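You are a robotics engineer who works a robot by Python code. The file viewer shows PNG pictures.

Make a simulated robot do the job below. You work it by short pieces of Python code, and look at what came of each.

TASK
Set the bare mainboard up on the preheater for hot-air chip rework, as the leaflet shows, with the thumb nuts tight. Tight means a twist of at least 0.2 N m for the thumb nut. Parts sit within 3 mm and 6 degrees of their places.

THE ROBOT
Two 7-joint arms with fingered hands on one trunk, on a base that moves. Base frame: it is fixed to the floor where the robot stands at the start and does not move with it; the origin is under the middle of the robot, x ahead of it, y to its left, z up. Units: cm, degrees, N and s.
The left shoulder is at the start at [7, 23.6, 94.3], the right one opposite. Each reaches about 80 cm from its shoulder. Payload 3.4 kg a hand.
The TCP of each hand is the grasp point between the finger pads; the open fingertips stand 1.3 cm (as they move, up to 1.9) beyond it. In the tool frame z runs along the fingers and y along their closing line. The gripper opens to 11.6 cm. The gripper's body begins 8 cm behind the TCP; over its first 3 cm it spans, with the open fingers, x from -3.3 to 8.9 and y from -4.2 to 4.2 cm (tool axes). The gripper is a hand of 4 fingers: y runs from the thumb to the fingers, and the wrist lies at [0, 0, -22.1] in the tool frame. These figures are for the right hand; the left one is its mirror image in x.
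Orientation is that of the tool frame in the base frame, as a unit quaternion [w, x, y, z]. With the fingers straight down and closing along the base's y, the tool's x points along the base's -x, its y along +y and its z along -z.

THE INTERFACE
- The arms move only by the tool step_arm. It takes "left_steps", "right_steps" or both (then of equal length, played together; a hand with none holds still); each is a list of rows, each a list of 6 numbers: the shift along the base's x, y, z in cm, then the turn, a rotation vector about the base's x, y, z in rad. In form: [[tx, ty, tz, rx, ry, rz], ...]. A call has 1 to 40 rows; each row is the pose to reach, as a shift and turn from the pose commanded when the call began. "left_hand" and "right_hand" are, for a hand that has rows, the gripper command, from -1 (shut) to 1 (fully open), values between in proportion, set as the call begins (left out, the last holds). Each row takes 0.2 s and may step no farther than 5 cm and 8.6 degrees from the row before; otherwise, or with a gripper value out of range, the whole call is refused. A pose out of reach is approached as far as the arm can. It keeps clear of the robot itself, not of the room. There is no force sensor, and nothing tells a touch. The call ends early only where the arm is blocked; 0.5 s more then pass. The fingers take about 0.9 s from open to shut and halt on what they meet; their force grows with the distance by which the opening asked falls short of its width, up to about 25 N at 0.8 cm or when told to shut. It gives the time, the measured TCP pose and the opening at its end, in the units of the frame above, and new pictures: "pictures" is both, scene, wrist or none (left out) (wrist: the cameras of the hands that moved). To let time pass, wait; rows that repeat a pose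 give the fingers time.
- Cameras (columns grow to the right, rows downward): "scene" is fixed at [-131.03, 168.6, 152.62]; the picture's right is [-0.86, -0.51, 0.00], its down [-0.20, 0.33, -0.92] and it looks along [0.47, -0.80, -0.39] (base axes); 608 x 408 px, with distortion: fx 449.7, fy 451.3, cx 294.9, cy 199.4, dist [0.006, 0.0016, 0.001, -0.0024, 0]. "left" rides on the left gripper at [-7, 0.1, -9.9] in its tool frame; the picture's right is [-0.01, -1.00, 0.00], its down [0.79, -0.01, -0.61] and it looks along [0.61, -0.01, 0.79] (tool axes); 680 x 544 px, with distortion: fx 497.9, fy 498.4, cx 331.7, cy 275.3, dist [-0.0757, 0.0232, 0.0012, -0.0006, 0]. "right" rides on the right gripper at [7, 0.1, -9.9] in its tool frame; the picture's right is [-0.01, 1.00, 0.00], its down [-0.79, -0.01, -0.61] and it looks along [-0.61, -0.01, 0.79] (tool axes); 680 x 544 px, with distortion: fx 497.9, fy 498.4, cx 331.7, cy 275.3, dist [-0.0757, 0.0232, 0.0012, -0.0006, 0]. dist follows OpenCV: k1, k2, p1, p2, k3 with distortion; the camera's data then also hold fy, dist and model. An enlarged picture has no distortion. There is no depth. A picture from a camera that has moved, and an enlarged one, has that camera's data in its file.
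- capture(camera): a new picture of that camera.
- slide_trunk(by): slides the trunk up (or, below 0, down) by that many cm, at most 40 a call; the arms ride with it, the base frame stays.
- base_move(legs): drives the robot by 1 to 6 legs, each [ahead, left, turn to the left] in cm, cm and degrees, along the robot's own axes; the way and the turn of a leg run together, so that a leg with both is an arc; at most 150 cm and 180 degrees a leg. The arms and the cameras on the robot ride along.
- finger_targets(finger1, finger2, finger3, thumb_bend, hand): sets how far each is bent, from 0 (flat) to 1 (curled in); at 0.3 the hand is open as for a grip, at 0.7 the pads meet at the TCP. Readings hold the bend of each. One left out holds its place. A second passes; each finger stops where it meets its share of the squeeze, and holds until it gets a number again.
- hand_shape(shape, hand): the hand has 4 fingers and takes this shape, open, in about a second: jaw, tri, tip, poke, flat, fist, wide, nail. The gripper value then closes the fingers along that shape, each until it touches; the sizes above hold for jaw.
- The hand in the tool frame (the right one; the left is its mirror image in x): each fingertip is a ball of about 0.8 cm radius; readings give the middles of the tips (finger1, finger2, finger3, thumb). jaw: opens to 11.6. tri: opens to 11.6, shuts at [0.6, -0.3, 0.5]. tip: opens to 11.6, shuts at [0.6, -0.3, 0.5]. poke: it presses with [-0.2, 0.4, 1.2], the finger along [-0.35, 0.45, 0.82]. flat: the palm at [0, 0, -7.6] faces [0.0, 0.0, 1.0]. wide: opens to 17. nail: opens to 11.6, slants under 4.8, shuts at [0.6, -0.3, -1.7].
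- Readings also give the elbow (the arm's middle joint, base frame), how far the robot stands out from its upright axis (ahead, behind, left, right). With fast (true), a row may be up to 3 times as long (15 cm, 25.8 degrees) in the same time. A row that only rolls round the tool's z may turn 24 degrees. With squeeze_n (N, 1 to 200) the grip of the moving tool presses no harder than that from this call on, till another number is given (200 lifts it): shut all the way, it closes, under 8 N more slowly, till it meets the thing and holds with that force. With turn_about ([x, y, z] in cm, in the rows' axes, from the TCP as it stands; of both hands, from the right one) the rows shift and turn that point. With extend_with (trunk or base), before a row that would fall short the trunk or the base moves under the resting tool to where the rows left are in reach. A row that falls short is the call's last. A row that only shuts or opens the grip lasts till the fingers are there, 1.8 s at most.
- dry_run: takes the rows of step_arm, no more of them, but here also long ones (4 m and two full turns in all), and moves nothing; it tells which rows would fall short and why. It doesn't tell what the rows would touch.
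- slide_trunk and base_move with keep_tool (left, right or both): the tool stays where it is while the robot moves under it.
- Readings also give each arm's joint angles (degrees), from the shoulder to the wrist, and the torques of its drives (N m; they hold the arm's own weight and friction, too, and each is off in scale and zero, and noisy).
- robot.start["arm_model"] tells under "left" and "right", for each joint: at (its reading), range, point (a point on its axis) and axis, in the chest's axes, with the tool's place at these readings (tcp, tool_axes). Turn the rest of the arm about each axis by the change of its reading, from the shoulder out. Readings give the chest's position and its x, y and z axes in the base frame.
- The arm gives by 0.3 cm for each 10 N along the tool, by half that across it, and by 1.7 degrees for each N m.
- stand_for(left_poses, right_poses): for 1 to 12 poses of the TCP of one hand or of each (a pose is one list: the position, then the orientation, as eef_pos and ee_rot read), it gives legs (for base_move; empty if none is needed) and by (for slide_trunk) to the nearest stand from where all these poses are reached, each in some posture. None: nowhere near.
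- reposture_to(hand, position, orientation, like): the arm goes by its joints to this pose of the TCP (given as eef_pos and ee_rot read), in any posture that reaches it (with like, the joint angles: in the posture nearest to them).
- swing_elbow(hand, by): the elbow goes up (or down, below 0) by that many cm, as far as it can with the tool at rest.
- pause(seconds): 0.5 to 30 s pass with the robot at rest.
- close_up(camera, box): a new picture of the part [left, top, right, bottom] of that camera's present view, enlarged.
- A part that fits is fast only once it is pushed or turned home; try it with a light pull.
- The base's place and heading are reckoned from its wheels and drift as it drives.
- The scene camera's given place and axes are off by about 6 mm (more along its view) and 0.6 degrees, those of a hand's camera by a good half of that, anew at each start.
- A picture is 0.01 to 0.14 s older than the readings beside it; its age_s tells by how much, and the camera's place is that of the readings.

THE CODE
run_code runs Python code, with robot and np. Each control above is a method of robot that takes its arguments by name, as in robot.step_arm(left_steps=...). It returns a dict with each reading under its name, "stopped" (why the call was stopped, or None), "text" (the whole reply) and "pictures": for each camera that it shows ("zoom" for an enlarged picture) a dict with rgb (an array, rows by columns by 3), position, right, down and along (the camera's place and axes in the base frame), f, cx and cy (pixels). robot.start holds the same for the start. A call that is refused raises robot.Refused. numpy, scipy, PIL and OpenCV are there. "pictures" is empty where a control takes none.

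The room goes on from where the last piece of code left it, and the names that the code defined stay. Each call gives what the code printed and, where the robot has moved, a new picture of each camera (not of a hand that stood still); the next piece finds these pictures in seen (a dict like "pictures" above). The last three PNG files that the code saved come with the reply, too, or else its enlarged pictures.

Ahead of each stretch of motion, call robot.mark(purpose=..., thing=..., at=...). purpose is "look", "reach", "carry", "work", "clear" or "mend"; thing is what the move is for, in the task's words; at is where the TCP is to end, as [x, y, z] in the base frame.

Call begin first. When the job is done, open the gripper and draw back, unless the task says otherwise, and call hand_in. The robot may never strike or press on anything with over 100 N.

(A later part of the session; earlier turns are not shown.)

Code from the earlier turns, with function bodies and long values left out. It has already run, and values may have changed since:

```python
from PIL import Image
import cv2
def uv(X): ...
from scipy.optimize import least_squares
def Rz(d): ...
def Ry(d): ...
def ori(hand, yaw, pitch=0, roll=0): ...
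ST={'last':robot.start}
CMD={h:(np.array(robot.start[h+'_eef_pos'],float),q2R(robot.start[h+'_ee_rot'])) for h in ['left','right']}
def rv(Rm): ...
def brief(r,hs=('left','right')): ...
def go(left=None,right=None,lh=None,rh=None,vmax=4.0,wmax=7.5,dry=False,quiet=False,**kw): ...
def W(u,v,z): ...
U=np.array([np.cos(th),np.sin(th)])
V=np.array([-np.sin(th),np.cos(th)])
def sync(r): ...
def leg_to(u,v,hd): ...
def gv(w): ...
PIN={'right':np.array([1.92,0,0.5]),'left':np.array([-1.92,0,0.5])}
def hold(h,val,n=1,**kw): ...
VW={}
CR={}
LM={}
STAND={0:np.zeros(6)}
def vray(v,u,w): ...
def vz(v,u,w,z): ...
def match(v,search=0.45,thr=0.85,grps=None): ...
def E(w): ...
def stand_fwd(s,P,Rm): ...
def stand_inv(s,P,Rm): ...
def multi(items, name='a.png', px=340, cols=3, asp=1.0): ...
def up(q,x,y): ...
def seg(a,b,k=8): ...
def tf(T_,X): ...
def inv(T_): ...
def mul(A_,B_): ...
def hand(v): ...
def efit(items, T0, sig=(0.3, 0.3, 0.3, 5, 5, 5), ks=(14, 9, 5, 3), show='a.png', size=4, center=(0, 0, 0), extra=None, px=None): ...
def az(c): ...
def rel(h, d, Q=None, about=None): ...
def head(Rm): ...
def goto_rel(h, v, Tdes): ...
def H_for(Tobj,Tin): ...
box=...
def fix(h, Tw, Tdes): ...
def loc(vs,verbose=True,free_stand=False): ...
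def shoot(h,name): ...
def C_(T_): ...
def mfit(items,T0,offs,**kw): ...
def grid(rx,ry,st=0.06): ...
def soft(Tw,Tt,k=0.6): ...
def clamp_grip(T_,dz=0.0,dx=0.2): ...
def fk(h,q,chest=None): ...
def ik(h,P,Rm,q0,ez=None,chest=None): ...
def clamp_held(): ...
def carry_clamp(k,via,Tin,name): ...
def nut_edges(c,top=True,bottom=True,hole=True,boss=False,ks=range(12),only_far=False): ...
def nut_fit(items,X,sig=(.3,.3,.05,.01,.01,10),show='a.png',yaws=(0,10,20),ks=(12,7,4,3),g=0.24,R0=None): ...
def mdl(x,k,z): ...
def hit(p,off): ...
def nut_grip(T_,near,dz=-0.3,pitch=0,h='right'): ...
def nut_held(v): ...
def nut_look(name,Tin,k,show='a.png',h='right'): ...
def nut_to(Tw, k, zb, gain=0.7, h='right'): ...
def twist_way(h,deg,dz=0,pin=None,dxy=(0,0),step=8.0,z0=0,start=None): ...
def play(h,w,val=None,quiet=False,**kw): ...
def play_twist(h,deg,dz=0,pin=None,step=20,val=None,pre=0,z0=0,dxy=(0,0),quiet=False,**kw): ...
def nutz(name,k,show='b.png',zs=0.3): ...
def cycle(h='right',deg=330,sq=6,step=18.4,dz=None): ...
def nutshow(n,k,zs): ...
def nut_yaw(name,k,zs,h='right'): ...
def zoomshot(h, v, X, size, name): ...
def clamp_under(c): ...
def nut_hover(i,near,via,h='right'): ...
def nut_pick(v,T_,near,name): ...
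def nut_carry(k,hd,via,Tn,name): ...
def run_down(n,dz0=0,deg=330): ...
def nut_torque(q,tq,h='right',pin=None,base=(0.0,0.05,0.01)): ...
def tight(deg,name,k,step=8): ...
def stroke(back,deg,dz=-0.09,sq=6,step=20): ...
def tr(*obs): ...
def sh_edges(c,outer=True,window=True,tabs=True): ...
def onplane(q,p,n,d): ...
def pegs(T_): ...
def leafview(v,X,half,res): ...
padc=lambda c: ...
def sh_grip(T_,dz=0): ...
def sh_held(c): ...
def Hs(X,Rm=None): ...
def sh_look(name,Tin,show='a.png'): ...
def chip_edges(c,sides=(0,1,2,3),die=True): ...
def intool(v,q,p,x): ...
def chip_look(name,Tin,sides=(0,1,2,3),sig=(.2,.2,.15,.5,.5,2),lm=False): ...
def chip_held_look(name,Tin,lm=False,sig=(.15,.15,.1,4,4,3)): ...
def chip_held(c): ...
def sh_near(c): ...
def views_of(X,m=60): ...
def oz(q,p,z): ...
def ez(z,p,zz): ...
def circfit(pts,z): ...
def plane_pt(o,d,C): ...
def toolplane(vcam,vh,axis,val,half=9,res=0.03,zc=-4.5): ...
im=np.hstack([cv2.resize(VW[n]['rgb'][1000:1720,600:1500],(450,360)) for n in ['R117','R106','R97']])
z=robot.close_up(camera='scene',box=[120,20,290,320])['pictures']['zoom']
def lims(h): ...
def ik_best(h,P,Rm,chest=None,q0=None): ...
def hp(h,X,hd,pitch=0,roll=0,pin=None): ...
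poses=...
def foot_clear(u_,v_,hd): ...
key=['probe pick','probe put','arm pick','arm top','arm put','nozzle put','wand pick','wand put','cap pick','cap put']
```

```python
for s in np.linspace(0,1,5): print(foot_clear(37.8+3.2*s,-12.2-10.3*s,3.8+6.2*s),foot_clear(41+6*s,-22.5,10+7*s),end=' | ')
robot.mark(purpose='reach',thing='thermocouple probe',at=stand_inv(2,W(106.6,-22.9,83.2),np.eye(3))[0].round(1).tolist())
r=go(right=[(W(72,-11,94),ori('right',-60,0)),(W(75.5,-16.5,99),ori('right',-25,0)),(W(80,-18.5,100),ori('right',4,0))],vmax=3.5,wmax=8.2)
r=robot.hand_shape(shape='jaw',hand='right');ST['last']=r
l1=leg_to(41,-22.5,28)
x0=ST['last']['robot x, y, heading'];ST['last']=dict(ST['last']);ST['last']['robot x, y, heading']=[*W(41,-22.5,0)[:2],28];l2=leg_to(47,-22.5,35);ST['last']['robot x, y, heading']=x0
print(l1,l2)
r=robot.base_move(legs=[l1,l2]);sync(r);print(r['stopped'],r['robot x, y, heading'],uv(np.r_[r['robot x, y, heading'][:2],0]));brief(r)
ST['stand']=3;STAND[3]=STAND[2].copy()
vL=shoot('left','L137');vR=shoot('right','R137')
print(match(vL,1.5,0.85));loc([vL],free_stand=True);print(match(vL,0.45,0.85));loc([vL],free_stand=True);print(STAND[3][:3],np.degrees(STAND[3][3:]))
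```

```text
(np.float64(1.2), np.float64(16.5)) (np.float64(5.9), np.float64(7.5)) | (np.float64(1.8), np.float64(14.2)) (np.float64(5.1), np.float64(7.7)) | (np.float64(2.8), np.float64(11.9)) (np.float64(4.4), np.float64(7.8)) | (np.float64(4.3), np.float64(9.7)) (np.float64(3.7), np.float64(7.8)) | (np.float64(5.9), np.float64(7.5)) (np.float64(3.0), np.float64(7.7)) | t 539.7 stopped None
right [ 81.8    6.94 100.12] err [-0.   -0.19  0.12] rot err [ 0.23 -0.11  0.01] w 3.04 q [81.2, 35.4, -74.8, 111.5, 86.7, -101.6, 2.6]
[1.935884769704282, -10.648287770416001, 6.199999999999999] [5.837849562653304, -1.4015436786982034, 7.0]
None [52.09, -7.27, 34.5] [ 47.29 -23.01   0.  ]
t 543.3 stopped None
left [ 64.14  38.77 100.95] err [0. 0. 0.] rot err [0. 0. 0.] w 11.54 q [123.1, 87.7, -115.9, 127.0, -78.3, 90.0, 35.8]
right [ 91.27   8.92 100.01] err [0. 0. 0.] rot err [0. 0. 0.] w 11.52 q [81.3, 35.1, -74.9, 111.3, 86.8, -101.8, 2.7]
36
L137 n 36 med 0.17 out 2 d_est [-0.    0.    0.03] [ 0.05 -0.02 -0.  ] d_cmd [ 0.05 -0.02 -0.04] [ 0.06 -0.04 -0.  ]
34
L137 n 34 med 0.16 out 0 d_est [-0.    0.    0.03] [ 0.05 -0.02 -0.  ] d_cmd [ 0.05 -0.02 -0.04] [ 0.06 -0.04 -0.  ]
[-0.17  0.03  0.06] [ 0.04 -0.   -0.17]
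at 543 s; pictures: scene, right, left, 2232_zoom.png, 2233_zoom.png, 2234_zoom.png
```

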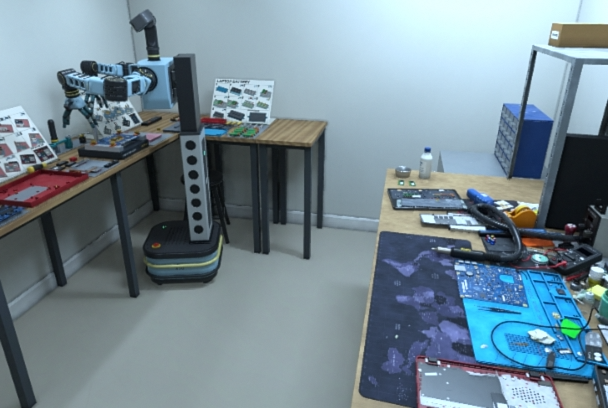

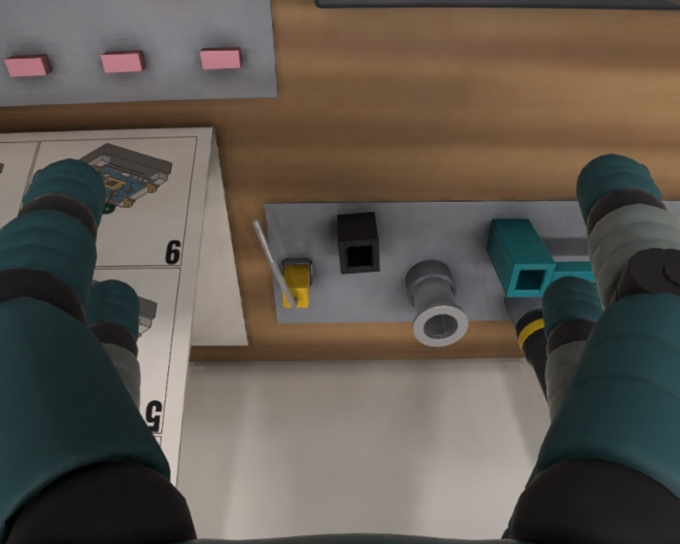

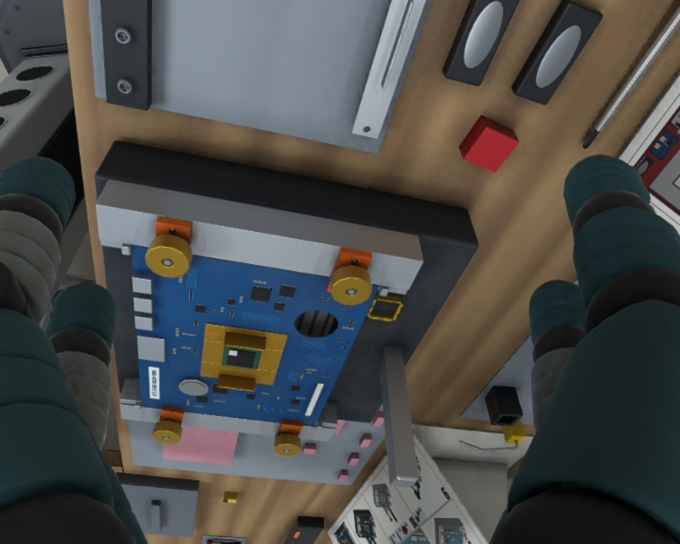

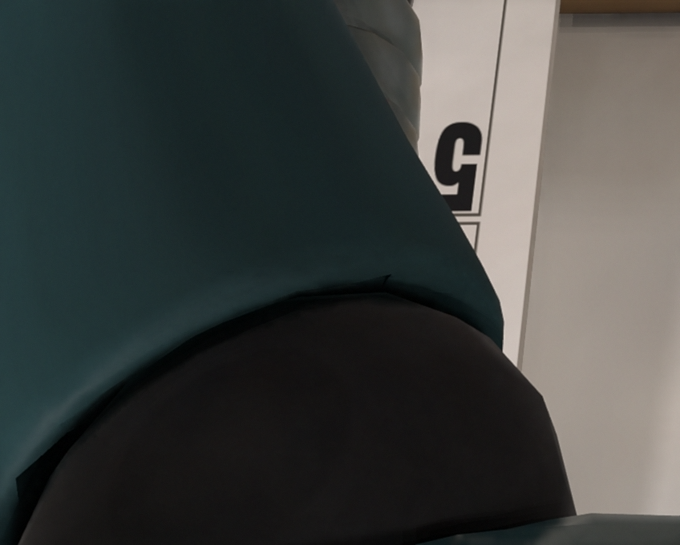

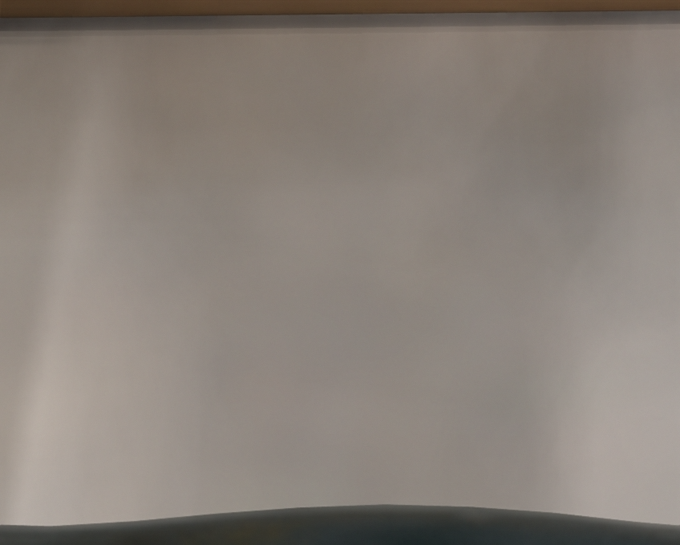

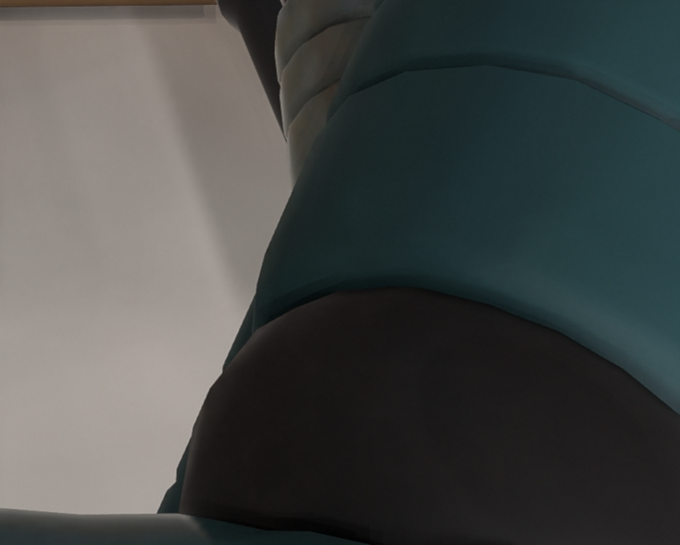

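```python
loc([vR])
def sq_edges(c,a,h,inner=None,bottom=True,near_top=True,vz=(0.15,None),bev=0.02,k=7):
    cs=[];m=0.15;N=[(1,0),(0,1),(-1,0),(0,-1)];vis=[c[0]*n[0]+c[1]*n[1]>a for n in N]
    for n,vi in zip(N,vis):
        n=np.array(n,float);t=np.array([-n[1],n[0]])
        if not vi: cs.append(seg([*(n*(a-bev)-t*(a-m)),-bev],[*(n*(a-bev)+t*(a-m)),-bev],k))
        else:
            if near_top: cs.append(seg([*(n*(a-bev)-t*(a-m)),-bev],[*(n*(a-bev)+t*(a-m)),-bev],k))
            if bottom: cs.append(seg([*(n*a-t*(a-m)),-h],[*(n*a+t*(a-m)),-h],k))
        if inner: cs.append(seg([*(n*inner-t*(inner-m)),0],[*(n*inner+t*(inner-m)),0],k-2))
    z1=h-0.15 if vz[1] is None else vz[1]
    for i in range(4):
        if vis[i]!=vis[(i+1)%4]:
            p=(np.array(N[i])+np.array(N[(i+1)%4]))*(a-bev);cs.append(seg([*p,-vz[0]],[*p,-z1],k))
    return cs
probe_e=lambda c:sq_edges(c,0.9,3.3,bottom=False,near_top=False,vz=(0.15,2.6),bev=0.03)
TPr=mfit([(vR,probe_e),(VW['L17'],probe_e),(VW['R121'],probe_e)],(W(104.5,-22.86,83.42),Rz(17.5)),grid(.1,.1,.1),sig=(.2,.2,.1,.01,.01,2),ks=(8,5,3),size=6,center=(0,0,-1.5),px=400);print(uv(TPr[0]),head(TPr[1]))
T1=mfit([(vR,probe_e)],TPr,grid(.2,.2,.1),sig=(.2,.2,.02,.01,.01,2),ks=(8,5,3),show=None);print(uv(T1[0]),head(T1[1]))
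spacer_e=lambda c:sq_edges(c,1.325,3.5,inner=0.84,near_top=False)
TSp=mfit([(vR,spacer_e),(VW['L17'],spacer_e)],(W(101.05,-18.4,83.6),Rz(21.5)),grid(.1,.1,.1),sig=(.2,.2,.1,.01,.01,2),ks=(8,5,3),size=6,center=(0,0,-1.5),show='b.png');print(uv(TSp[0]),head(TSp[1]))
def rawpt(v,x,y,z):
    return uv(vz(v,*x,z))
multi([(vR,W(103,-27,93),36)],'c.png',px=600)
```

```text
R137 n 0 med 0.00 out 0 d_est [0. 0. 0.] [-0.  0. -0.] d_cmd [0.03 0.12 0.03] [ 0.01 -0.02  0.1 ]
score 11.5 efit n 80 med 1.02 in2px 0.84 dx [ 0.  0. -0.] deg [ 0.   0.  -0.1]
[104.5  -22.84  83.46] 17.09948157599044
score 11.9 efit n 28 med 0.43 in2px 0.96 dx [-0.  0.  0.] deg [0.   0.   0.26]
[104.46 -22.9   83.46] 17.76566973668135
score 11.2 efit n 117 med 0.90 in2px 0.81 dx [ 0. -0. -0.] deg [-0.   -0.   -0.01]
[101.04 -18.39  83.53] 21.249439379223634
at 543 s; pictures: a.png, b.png, c.png
```

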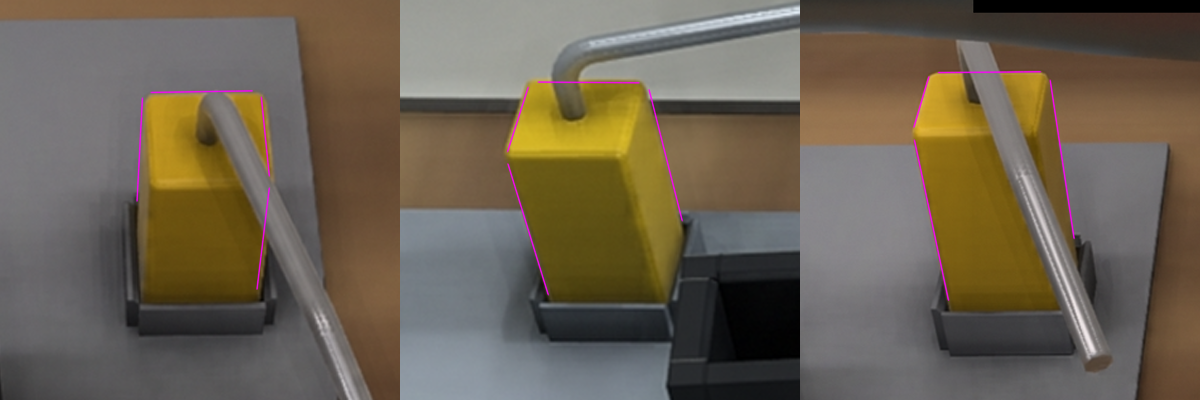

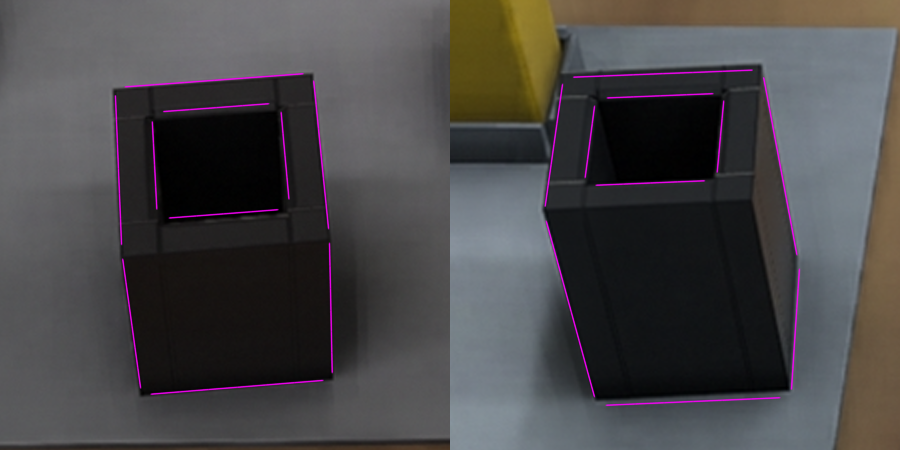

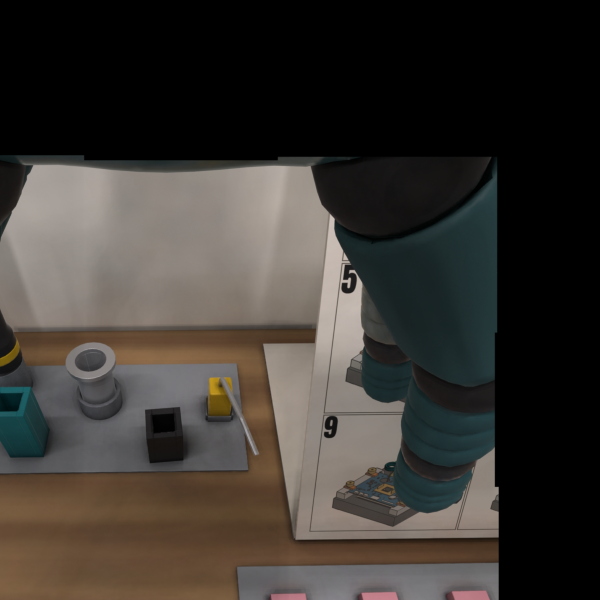

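```python
q=CR['c']
for p in [(296,538),(312,380),(329,215)]:
    o,d=vray(*up(q,*p));o,d=uv(o),uv(d);t=(93.25+0.55*(o[2]-80.3)-o[0])/(d[0]-0.55*d[2]);print('leaflet edge',(o+d*t).round(2))
def hand_spheres(h,ytn,ytf):
    m=1 if h=='right' else -1;S_=[]
    for x,yt in ((1.9*m,ytn),(-1.9*m,ytf)):
        yj=np.interp(yt,[0.63,1.75,3.6,6.6],[3.65,4.35,5.3,6.3])
        for s in (1,-1):
            a,b,c=np.array([x,s*yt,0.45]),np.array([x,s*yj,-3.62]),np.array([x,s*2.7,-8.4])
            S_+=[(*(a+(b-a)*t),0.8+0.12*t) for t in np.linspace(0,1,11)]+[(*(b+(c-b)*t),0.95) for t in np.linspace(0.1,1,10)]+[(x,s*(yt+0.2),1.2,0.25)]
    nf=len(S_)
    S_+=[(x*m,y,z,0.5) for x in np.linspace(-2.8,8.4,12) for y in np.linspace(-3.7,3.7,7) for z in (-8.5,-10.5,-12.5)]
    S_+=[(x,y,-8.1,0.5) for x in (-2,-1,0,1,2) for y in (-1,0,1)]
    S_+=[(0,0,z,4.6) for z in (-14,-16,-18,-20,-22.1,-25)]
    return np.array(S_),nf
def sd_box(P,c,hs,Rm=None):
    d=np.abs((P-c)@(np.eye(3) if Rm is None else Rm))-hs;return np.linalg.norm(np.maximum(d,0),axis=1)+np.minimum(d.max(1),0)
def sd_cyl(P,c,r,z0,z1):
    d=np.c_[np.linalg.norm(P[:,:2]-c,axis=1)-r,np.abs(P[:,2]-(z0+z1)/2)-(z1-z0)/2];return np.linalg.norm(np.maximum(d,0),axis=1)+np.minimum(d.max(1),0)
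aL=np.degrees(np.arctan(0.55))
OB={'leaflet':lambda P:sd_box(P,np.array([93.3+0.55*14+.15,-50,94.3]),np.array([0.25,22.7,16]),Ry(aL)),
'post':lambda P:sd_box(P,np.array([84.05,-7.54,90.2]),np.array([.8,.8,5.75])),
'wand':lambda P:np.minimum(sd_cyl(P,np.array([107.9,-4.9]),1.62,80,96.2),sd_cyl(P,np.array([107.9,-4.9]),1.85,80,86)),
'nozzle':lambda P:sd_cyl(P,np.array([105.84,-12.97]),1.87,80,85.4),
'spacer':lambda P:sd_box(P,np.array([101.04,-18.39,81.8]),np.array([1.4,1.4,1.8])),
'arm':lambda P:np.minimum(np.minimum(sd_box(P,np.array([101.78,-7.55,82.85]),np.array([1.33,1.33,2.75])),sd_box(P,np.array([101.88,-1.5,85]),np.array([.7,4.7,.6]))),sd_cyl(P,np.array([101.97,4.66]),2.2,84.4,85.6)),
'wall':lambda P:114-P[:,0],'table':lambda P:P[:,2]-80.1,
'heater':lambda P:sd_box(P,np.array([73.4,-7.5,82.2]),np.array([13,13,2.26])),
'board':lambda P:sd_box(P,np.array([71.72,-7.3,85.7]),np.array([8.1,13.1,1.25])),
'rails':lambda P:np.minimum(*[sd_box(P,np.array([71.8,v_,85.9]),np.array([8.8,1.9,1.45])) for v_ in (3.8,-18.4)]),
'nuts':lambda P:np.min([sd_cyl(P,uv(LM['stud'+k]['X'])[:2],1.3,87,89.05) for k in ['FL','BL','FR','BR']],0),
'shield':lambda P:sd_box(P,np.array([71.72,-7.3,87.6]),np.array([1.5,2.9,.65]))}
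def clear(h,T_,ytn,ytf,skip=(),extra=None,thr=1.5):
    S_,nf=hand_spheres(h,ytn,ytf)
    if extra is not None: S_=np.r_[S_,extra]
    P=tf(T_,S_[:,:3]);P=np.c_[P[:,:2]@U,P[:,:2]@V,P[:,2]]
    o={k:round(float((f(P)-S_[:,3]).min()),2) for k,f in OB.items() if k not in skip}
    return {k:d for k,d in o.items() if d<thr}
def clear_path(h,way,ytn,ytf,skip=(),extra=None,thr=1.5,start=None):
    pts=[start or stand_fwd(ST['stand'],*CMD[h])]+list(way);res=[]
    for a,b in zip(pts[:-1],pts[1:]):
        o={}
        for s in np.linspace(0,1,15):
            T_=(a[0]+(b[0]-a[0])*s,E(rv(b[1]@a[1].T)*s)@a[1])
            for k,d in clear(h,T_,ytn,ytf,skip,extra,thr).items(): o[k]=min(o.get(k,9),d)
        res.append(o)
    return res
for roll in (-6,-8,-10):
    g=hp('right',(104.7,-22.87,82.75),0.3,0,roll);p=hp('right',(82.07,-1.93,87.1),-0.2,0,roll)
    print(roll,'pick',clear('right',g,2.2,2.2),'above',clear('right',(g[0]+[0,0,4],g[1]),2.2,2.2),'put closed',clear('right',p,1.6,0.63),'put open',clear('right',p,2.1,2.1))
```

```text
leaflet edge [ 93.18 -27.47  80.17]
leaflet edge [ 98.83 -27.47  90.44]
leaflet edge [103.13 -27.48  98.26]
-6 pick {'leaflet': 1.25, 'spacer': 1.48, 'table': 1.45} above {'leaflet': 1.22} put closed {'post': 0.68, 'board': 1.47, 'rails': 1.32} put open {'post': 0.24, 'heater': 1.45, 'board': 1.47, 'rails': 1.09}
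-8 pick {'spacer': 1.48, 'table': 1.37} above {} put closed {'post': 0.78, 'heater': 1.45, 'board': 1.48, 'rails': 1.25} put open {'post': 0.34, 'heater': 1.38, 'board': 1.48, 'rails': 1.04}
-10 pick {'spacer': 1.48, 'table': 1.29} above {} put closed {'post': 0.9, 'heater': 1.39, 'board': 1.49, 'rails': 1.18} put open {'post': 0.46, 'heater': 1.3, 'rails': 0.99}
at 543 s; pictures: none, as the robot has not moved
```

```python
def probe_grip(T_,dz=0):
    Rg=ori('right',head(T_[1]),0,-7);return (tf(T_,[0.2,0,-0.7+dz])[0]-Rg@np.array([1.9,0.05,0.45]),Rg)
Hg=probe_grip(T1,3.8)
way=[(W(97,-21,96),ori('right',17.5,0,-4)),(Hg[0]+W(-2,0.4,3),Hg[1]),Hg]
print(clear_path('right',way[:1],5,5),clear_path('right',way,2.2,2.2))
r=go(right=[C_(w_) for w_ in way],rh=gv(2.8),vmax=3);print(r['right_elbow'])
vR=shoot('right','R138');loc([vR])
T2=mfit([(vR,probe_e)],T1,grid(.3,.3,.1),sig=(.2,.2,.03,.01,.01,2),ks=(10,5,3),size=6,center=(0,0,-1.2));print(uv(T2[0]),head(T2[1]))
```

```text
[{}] [{}, {'leaflet': -0.04}, {'leaflet': 0.36}]
t 545.4 stopped None
right [108.61  11.34  86.98] err [-0.    0.11  0.02] rot err [-0.05  0.03 -0.19] w 2.65 q [75.0, 22.5, -82.9, 62.0, 73.2, -90.2, -33.8]
[96.74, -14.73, 112.94]
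R138 n 0 med 0.00 out 0 d_est [0. 0. 0.] [-0. -0.  0.] d_cmd [0.03 0.13 0.02] [ 0.01  0.04 -0.06]
score 11.5 efit n 26 med 1.15 in2px 0.65 dx [-0.  0.  0.] deg [ 0.    0.   -0.08]
[104.47 -22.9   83.47] 18.2970247549044
at 545 s; pictures: scene, right, a.png
```

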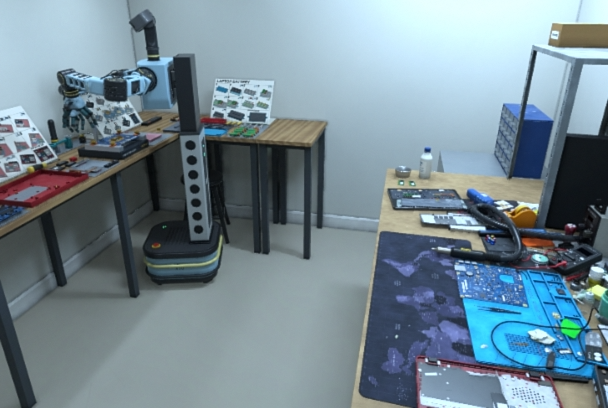

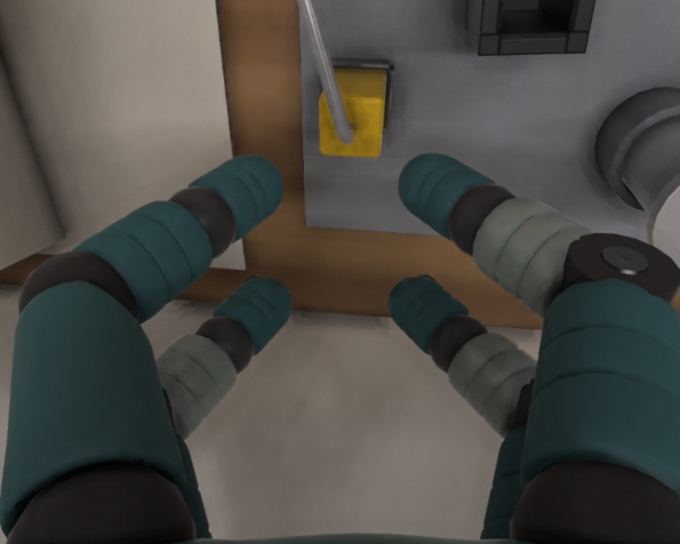

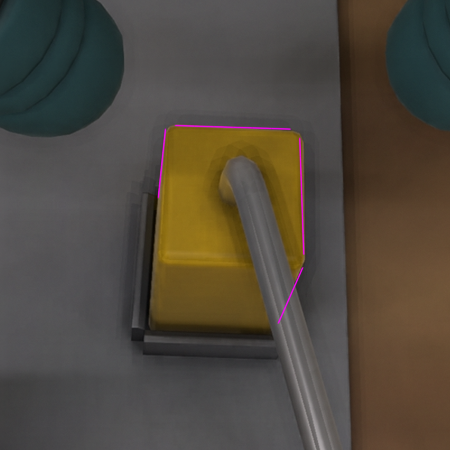

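```python
vL=shoot('left','L138');match(vL,0.45,0.85);loc([vL],verbose=0)
ln=[np.array([W(93.25+0.55*(z-80.3),-27.47,z) for z in (80.3,106)]),np.array([W(93.25,-27.47,80.2),W(111.6,-27.5,80.2)])]
multi([(VW['L137'],W(98,-27.5,86),22,ln),(vL,W(98,-27.5,86),22,ln),(vR,W(106,-27.5,80.2),10,[np.array([W(102,-27.48,80.2),W(111.6,-27.5,80.2)])])],'b.png',px=420)
```

```text
at 545 s; pictures: b.png
```

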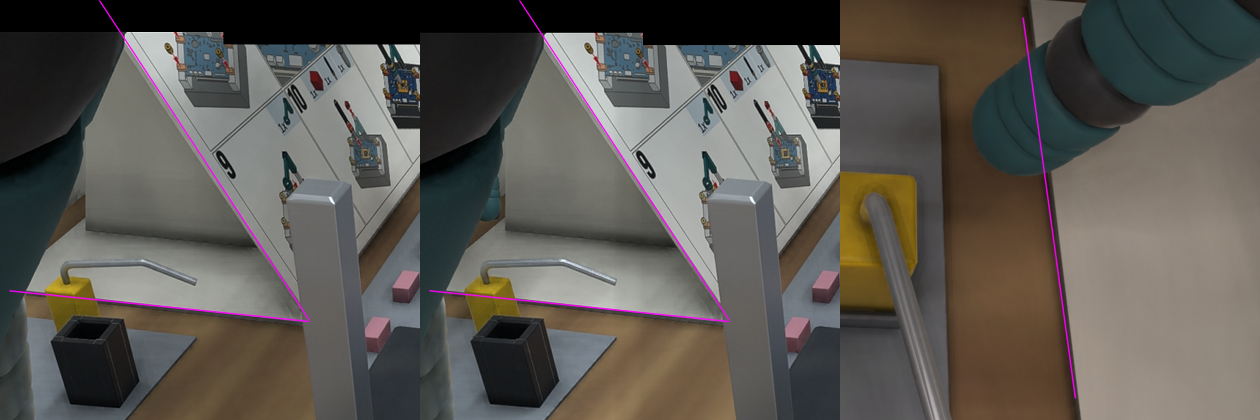

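```python
T2=(T2[0],Rz(17.7));Hg=probe_grip(T2)
r=go(right=[goto_rel('right',vR,(Hg[0]+[0,0,1.5],Hg[1])),goto_rel('right',vR,Hg)],vmax=1.3)
r=hold('right',-1,n=6,squeeze_n=8)
v2=shoot('right','R139');loc([v2],verbose=0)
multi([(v2,T2[0]-[0,0,1],6,[tf(T2,c) for c in box(-.9,.9,-.9,.9,-3.3,0)]),(v2,T2[0]-[0,0,1],6)],'a.png',px=560)
```

```text
t 546.6 stopped None
right [108.63  11.15  83.24] err [0.04 0.05 0.09] rot err [ 0.1  -0.02 -0.07] w 2.65 q [72.3, 20.9, -85.6, 58.3, 72.8, -85.2, -34.8]
t 548.4 None w 0.78 [[1.99, 1.55, 0.45], [-1.95, 0.73, 0.39], [-1.95, -0.38, 0.42], [1.85, -1.44, 0.42]] [0.65, 0.71, 0.72, 0.65]
at 548 s; pictures: scene, right, a.png
```

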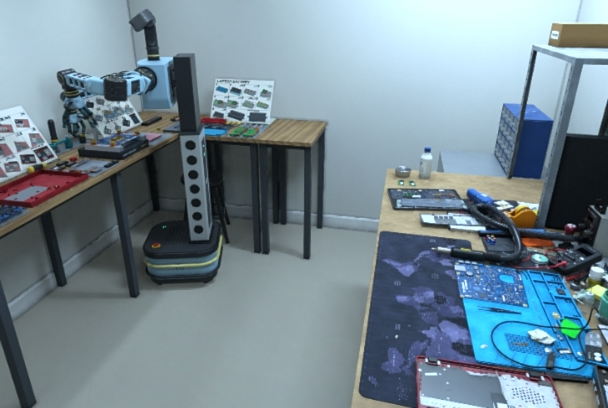

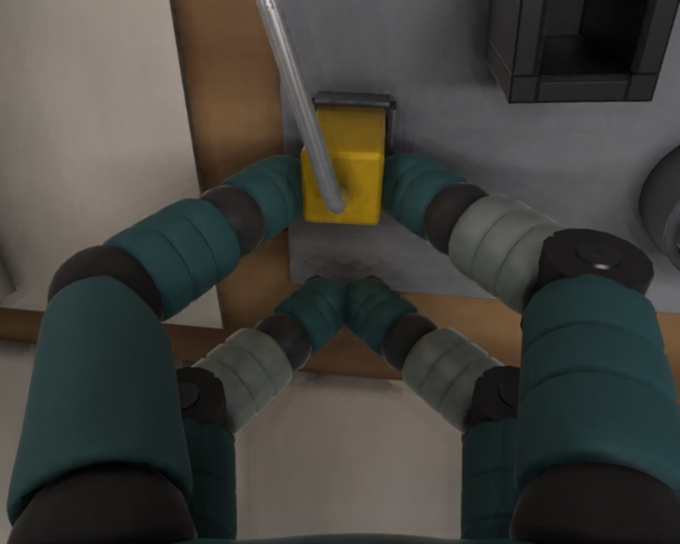

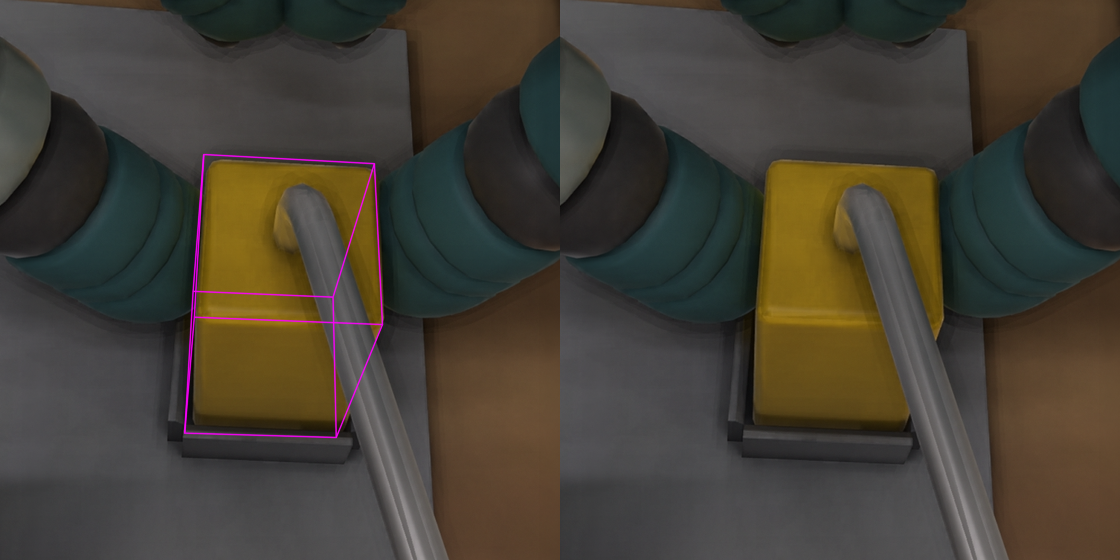

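```python
def probe_held(c):
    return [seg([0.87,-0.7,-.03],[0.87,0.7,-.03],8)]+[seg([-0.75,s*0.88,-.03],[0.75,s*0.88,-.03],6) for s in (1,-1)]+[seg([-0.88,0.88,-1.0],[-0.88,0.88,-2.6],6)]
Tw=efit([(v2,probe_held)],T2,sig=(.1,.1,.05,3,1,2),ks=(8,5,3),show=None);print(uv(Tw[0]),head(Tw[1]),Rz(-18)@Tw[1][:,2])
Tpi=mul(inv(hand(v2)),(Tw[0],Rz(head(Tw[1]))))
wire=np.array([[0,0,0.9],[-3.98,-1.13,1.03],[-6.28,-2.06,-0.23]])
pts=np.r_[np.linspace(wire[0],wire[1],8),np.linspace(wire[1],wire[2],6)];ex=np.r_[np.c_[tf(Tpi,pts),np.full(len(pts),0.2)],np.c_[tf(Tpi,[[x,y,z] for x in (-.6,.6) for y in (-.6,.6) for z in (-3,-2,-1)]),np.full(12,0.3)]]
TSo=(W(81.85,-1.93,84.46+3.35),Rz(17))
def Hp(X,Rm=None): return H_for((W(*X),TSo[1] if Rm is None else Rm),Tpi)
R0_=Rz(head(Tw[1]));x0=uv(Tw[0])
way=[Hp(x0+[0,0,1.2],R0_),Hp((104.3,-22.0,88.2)),Hp((100,-16.5,91.3)),Hp((95,-4,92.5)),Hp((90,-1.2,92)),Hp((82.6,-1.4,91)),Hp((81.85,-1.93,89.6)),Hp((81.85,-1.93,88.9))]
res=clear_path('right',way,1.5,0.6,skip=('table',),extra=ex,thr=1.2);print(res)
if min([d for o in res for d in o.values()]+[9])>0.3:
    robot.mark(purpose='carry',thing='thermocouple probe into its socket',at=C_(Hp((81.85,-1.93,87.8)))[0].round(1).tolist())
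    r=go(right=[rel('right',[0,0,1.2])]+[C_(w_) for w_ in way[1:]],vmax=2.2)
    vR=shoot('right','R140');match(vR,0.45,0.85);loc([vR])
    vL=shoot('left','L140');match(vL,0.45,0.85);loc([vL])
    Tw=mul(hand(vR),Tpi);bx=[tf(Tw,c) for c in box(-.9,.9,-.9,.9,-3.35,0)]+[tf(Tw,wire)];sk=[tf(TSo,box(-.95,.95,-.95,.95,-2.85,-2.85)[0])]
    multi([(vR,Tw[0]-[0,0,2],7,bx+sk),(vL,Tw[0]-[0,0,2],8,bx+sk)],'a.png',px=600)
```

```text
efit n 24 med 0.13 in2px 0.92 dx [ 0.01  0.   -0.  ] deg [-1.43 -0.03 -0.82]
[104.48 -22.9   83.47] 16.876911107106515 [0.01 0.02 1.  ]
[{'leaflet': 1.18}, {}, {}, {}, {}, {'post': 0.66}, {'post': 0.61, 'board': 1.12}, {'post': 0.65, 'board': 1.12, 'heater': 1.14}]
t 552.8 stopped None
right [80.76 24.04 88.83] err [ 0.12 -0.02  0.2 ] rot err [ 0.1  -0.09 -0.19] w 0.77 q [73.1, -7.4, -86.1, 70.8, 72.5, -96.9, 4.4]
R140 n 3 med 0.31 out 0 d_est [ 0.1   0.03 -0.07] [ 0.02 -0.02  0.04] d_cmd [0.22 0.04 0.08] [ 0.08 -0.11 -0.07]
L140 n 33 med 0.15 out 0 d_est [0.04 0.02 0.01] [0.04 0.02 0.01] d_cmd [ 0.11  0.02 -0.07] [0.04 0.01 0.01]
at 553 s; pictures: scene, right, a.png
```

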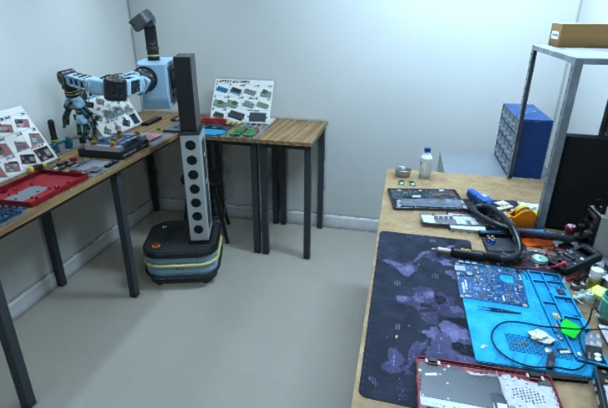

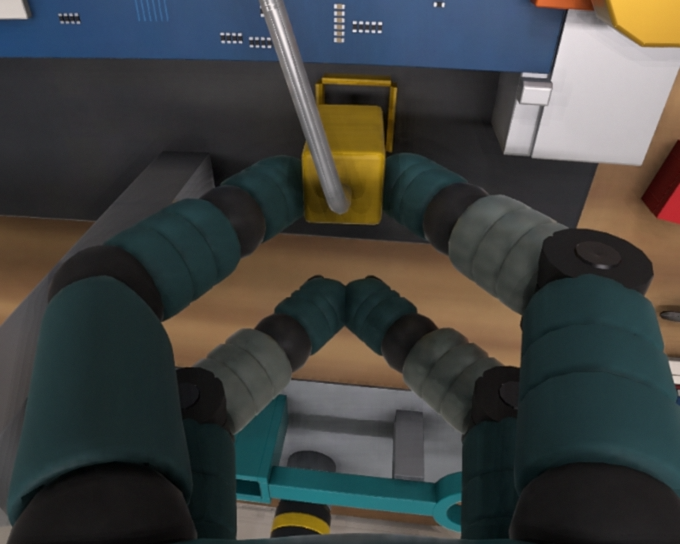

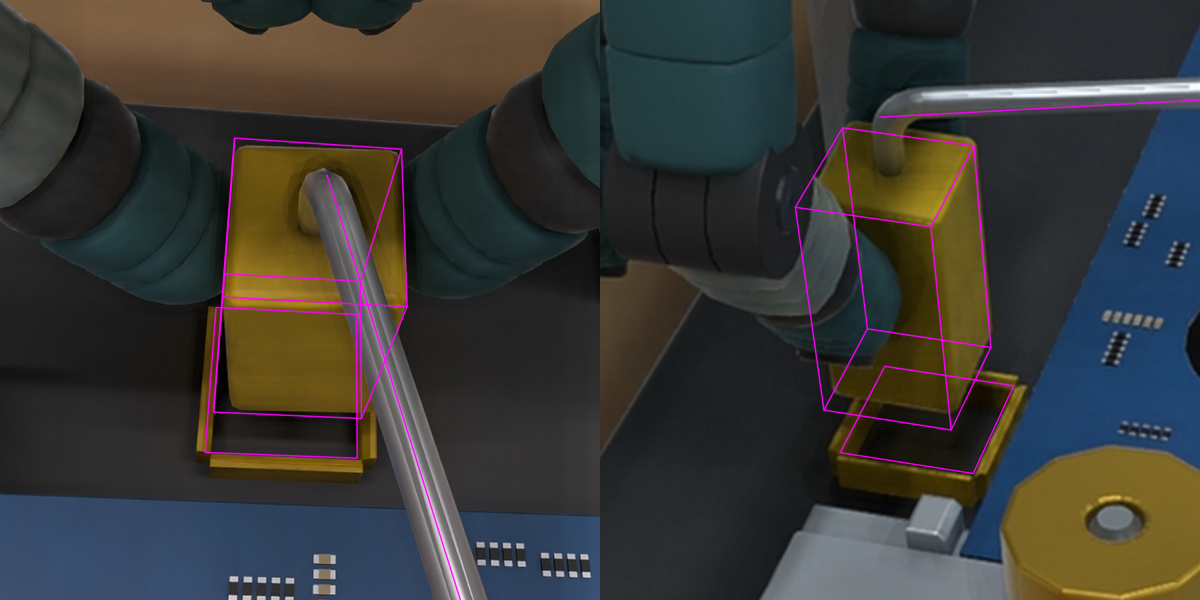

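```python
HP=3.35
def probe_R(c):
    b=0.025
    return [seg([0.9-b,-0.7,-b],[0.9-b,0.7,-b],8),seg([-0.7,0.9-b/2,-b],[0.7,0.9-b/2,-b],7),seg([-0.7,-0.9+b/2,-b],[0.6,-0.9+b/2,-b],7),seg([-0.9+b,0.7,-HP+b],[-0.9+b,-0.3,-HP+b],7),seg([-0.9+b,0.9-b/2,-1.2],[-0.9+b,0.9-b/2,-3.1],8)]
def probe_L(c):
    b=0.025
    return [seg([-0.9+b,-0.9+b,-0.2],[-0.9+b,-0.9+b,-3.1],10),seg([-0.7,-0.9+b,-b],[-0.2,-0.9+b,-b],4),seg([0.7,0.9-b,-HP+b],[-0.7,0.9-b,-HP+b],8),seg([-0.9+b,0.7,-HP+b],[-0.9+b,-0.7,-HP+b],6)]
def probe_fit(vR,vL,T0):
    T_=efit([(vR,probe_R),(vL,probe_L)],T0,sig=(.1,.1,.1,4,3,2),ks=(12,8,5,3),size=6,center=(0,0,-1.8),px=560)
    b=tf(T_,[0,0,-HP])[0];print('bottom off',uv(b-(TSo[0]-[0,0,3.35])),'top off',uv(T_[0]-TSo[0]),'up',Rz(-18)@T_[1][:,2],'yaw',head(T_[1])-17);return T_
Tw=probe_fit(vR,vL,(Tw[0],E(U.tolist()+[0] and np.r_[U,0]*np.radians(-3.3))@Tw[1]))
sock_e=lambda c:[seg([-0.95,-0.7,0],[-0.95,0.7,0],7),seg([-0.7,0.95,0],[0.7,0.95,0],7)]
```

```text
efit n 65 med 0.21 in2px 0.98 dx [-0.1  -0.01  0.12] deg [ 0.31 -1.25  0.39]
bottom off [ 0.21 -0.2   1.29] top off [ 0.13 -0.01  1.28] up [-0.03  0.06  1.  ] yaw 0.32980484608182437
at 553 s; pictures: a.png
```

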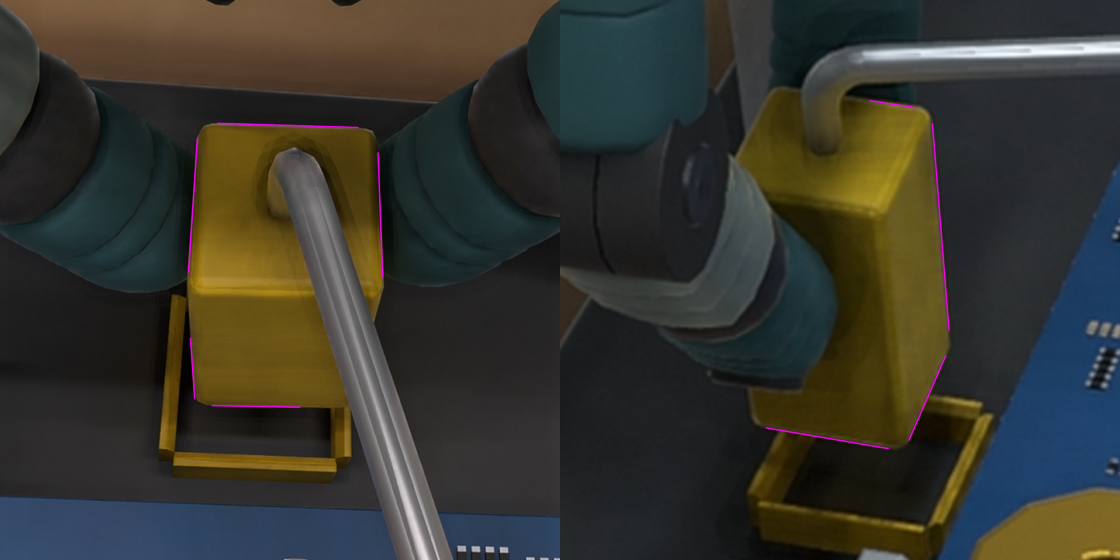

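```python
Tpi=mul(inv(hand(vR)),Tw)
Hs_=H_for(TSo,Tpi);print(clear('right',Hs_,1.5,0.6),clear('right',Hs_,1.95,1.95))
Td=(TSo[0]+[0,0,0.8],TSo[1]);b=fix('right',(Tw[0]+0.15*np.r_[(Td[0]-Tw[0])[:2],0],Tw[1]),Td)
r=go(right=[b],vmax=0.3,wmax=1.5)
def look2(n):
    vR=shoot('right','R%d'%n);match(vR,0.45,0.85);loc([vR])
    vL=shoot('left','L%d'%n);match(vL,0.45,0.85);loc([vL]);return vR,vL
vR,vL=look2(141);Tw=probe_fit(vR,vL,mul(hand(vR),Tpi))
```

```text
{'post': 0.38, 'heater': 1.43, 'rails': 1.49} {'post': 0.24, 'heater': 1.35, 'rails': 1.27}
t 553.8 stopped None
right [80.53 24.24 88.29] err [0.01 0.2  0.19] rot err [ 0.05 -0.33  0.11] w 0.68 q [71.8, -4.8, -85.3, 73.6, 72.1, -94.1, 4.2]
R141 n 4 med 0.11 out 0 d_est [ 0.16 -0.04 -0.05] [ 0.02 -0.02  0.06] d_cmd [0.24 0.13 0.08] [ 0.03 -0.27  0.29]
L141 n 33 med 0.13 out 0 d_est [0.04 0.02 0.01] [0.03 0.01 0.  ] d_cmd [ 0.1   0.   -0.07] [0.03 0.   0.  ]
efit n 65 med 0.30 in2px 1.00 dx [-0.02 -0.09  0.02] deg [2.96 0.47 0.02]
bottom off [0.05 0.16 0.83] top off [ 0.02 -0.01  0.83] up [-0.01 -0.05  1.  ] yaw 0.3582927433039771
at 554 s; pictures: scene, right, a.png
```

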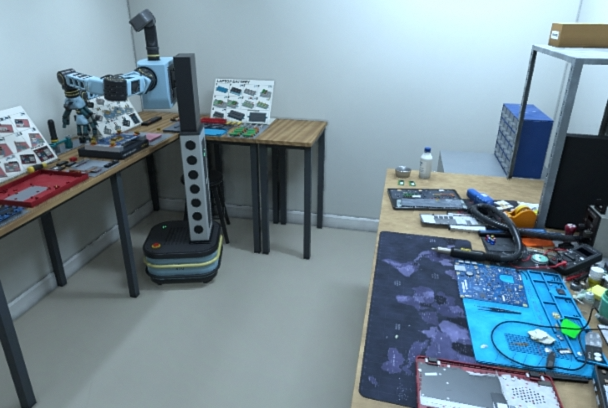

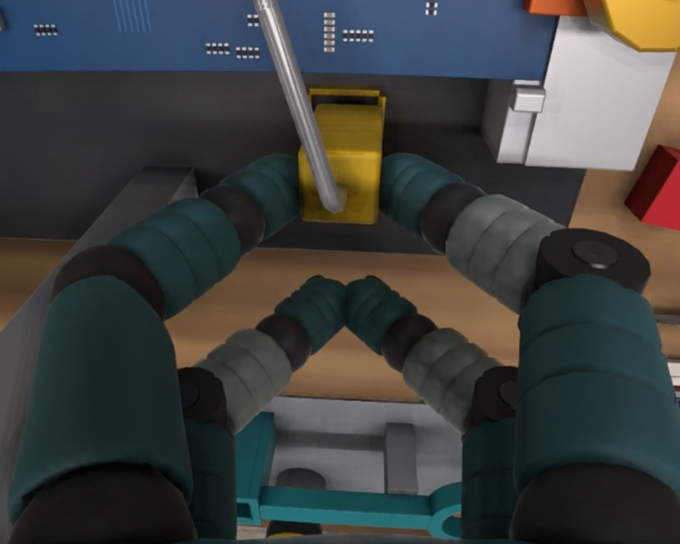

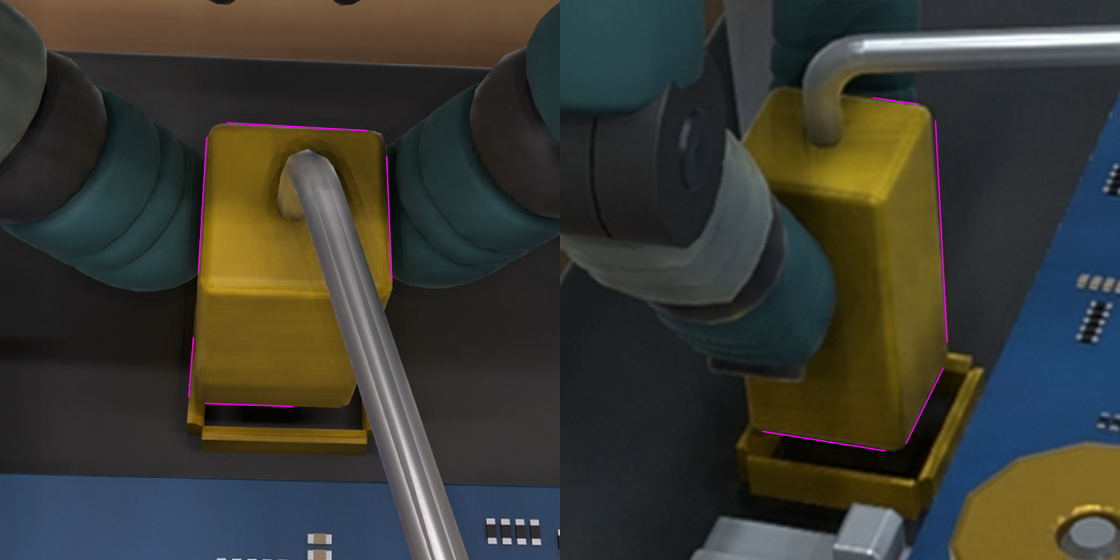

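```python
Tpi=mul(inv(hand(vR)),Tw)
foot=tf(Tw,[0,0,-HP])[0];Q=E(0.7*rv(Rz(head(Tw[1]))@Tw[1].T))
d=(TSo[0]-[0,0,3.35])-foot;r=go(right=[rel('right',[0.75*d[0],0.75*d[1],-0.17],Q,foot)],vmax=0.2,wmax=1.0)
vR,vL=look2(142);Tw=probe_fit(vR,vL,mul(hand(vR),Tpi))
```

```text
t 554.7 stopped None
right [80.51 24.21 88.  ] err [0.   0.19 0.08] rot err [-0.27  0.11  0.14] w 0.68 q [71.7, -6.7, -85.5, 70.2, 72.9, -95.4, 3.0]
R142 n 4 med 0.13 out 0 d_est [ 0.14  0.01 -0.07] [ 0.04 -0.02  0.05] d_cmd [ 0.12  0.18 -0.03] [-0.14  0.16  0.25]
L142 n 32 med 0.13 out 0 d_est [0.04 0.01 0.01] [0.04 0.02 0.01] d_cmd [ 0.08  0.03 -0.07] [0.04 0.   0.01]
efit n 63 med 0.64 in2px 0.87 dx [-0.02 -0.01  0.03] deg [ 1.15  0.13 -0.  ]
bottom off [-0.11  0.18  0.61] top off [-0.11  0.06  0.61] up [ 0.   -0.03  1.  ] yaw 0.3199020024863124
at 555 s; pictures: scene, a.png
```

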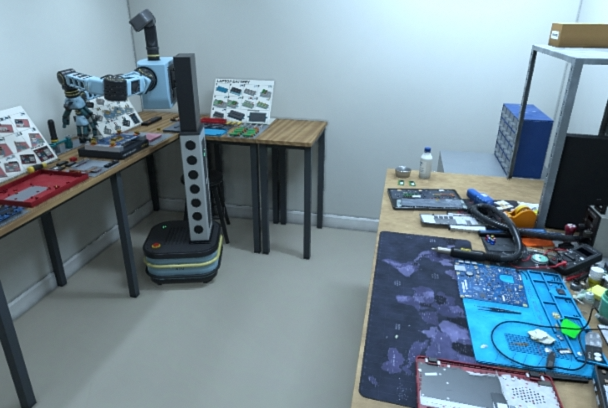

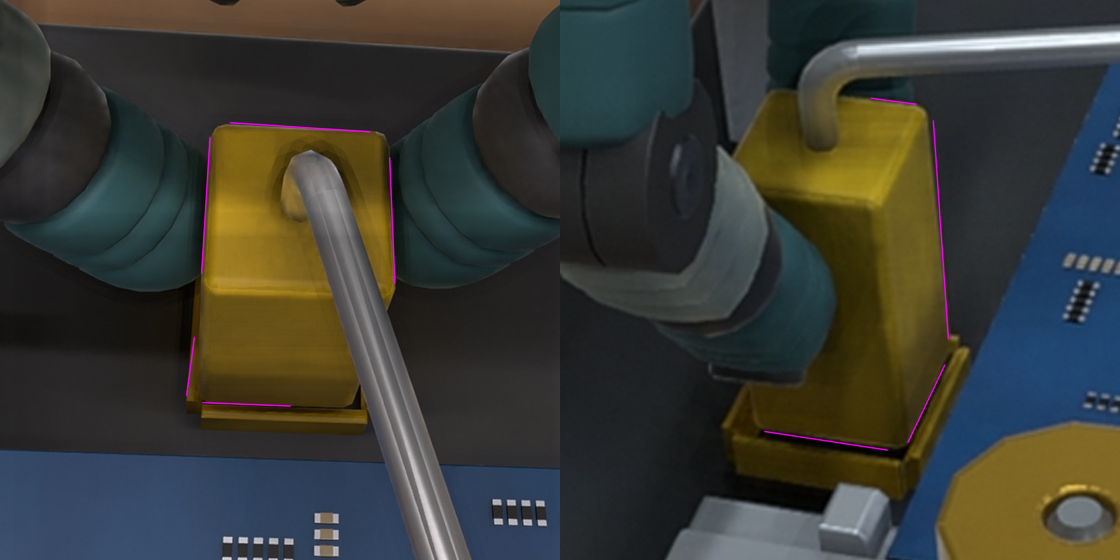

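```python
r=go(right=[rel('right',W(0.05,-0.02,-0.12)),rel('right',W(0.06,-0.02,-0.58))],vmax=0.16)
vR,vL=look2(143)
def probe_R(c):
    b=0.025
    return [seg([0.9-b,-0.7,-b],[0.9-b,0.7,-b],8),seg([-0.7,0.9-b/2,-b],[0.7,0.9-b/2,-b],7),seg([-0.7,-0.9+b/2,-b],[0.6,-0.9+b/2,-b],7)]
def probe_L(c):
    b=0.025
    return [seg([-0.9+b,-0.9+b,-0.2],[-0.9+b,-0.9+b,-2.5],10),seg([-0.7,-0.9+b,-b],[-0.2,-0.9+b,-b],4)]
Tw=probe_fit(vR,vL,mul(hand(vR),(Tpi[0],Tpi[1])))
```

```text
t 555.8 stopped None
right [80.67 24.2  87.43] err [0.1  0.18 0.09] rot err [0.07 0.16 0.23] w 0.68 q [71.2, -6.7, -85.9, 69.9, 72.5, -94.8, 2.7]
R143 n 4 med 0.13 out 0 d_est [ 0.17 -0.03 -0.01] [ 0.   -0.01  0.07] d_cmd [0.19 0.15 0.02] [0.   0.17 0.26]
L143 n 34 med 0.14 out 0 d_est [0.04 0.02 0.02] [0.04 0.01 0.01] d_cmd [ 0.09  0.02 -0.06] [ 0.03 -0.01  0.01]
efit n 36 med 0.23 in2px 1.00 dx [ 0.01 -0.01 -0.02] deg [-0.55 -0.76  0.04]
bottom off [ 0.05 -0.    0.02] top off [ 0.03 -0.01  0.02] up [-0.01 -0.    1.  ] yaw 0.36589335367399656
at 556 s; pictures: scene, right, a.png
```

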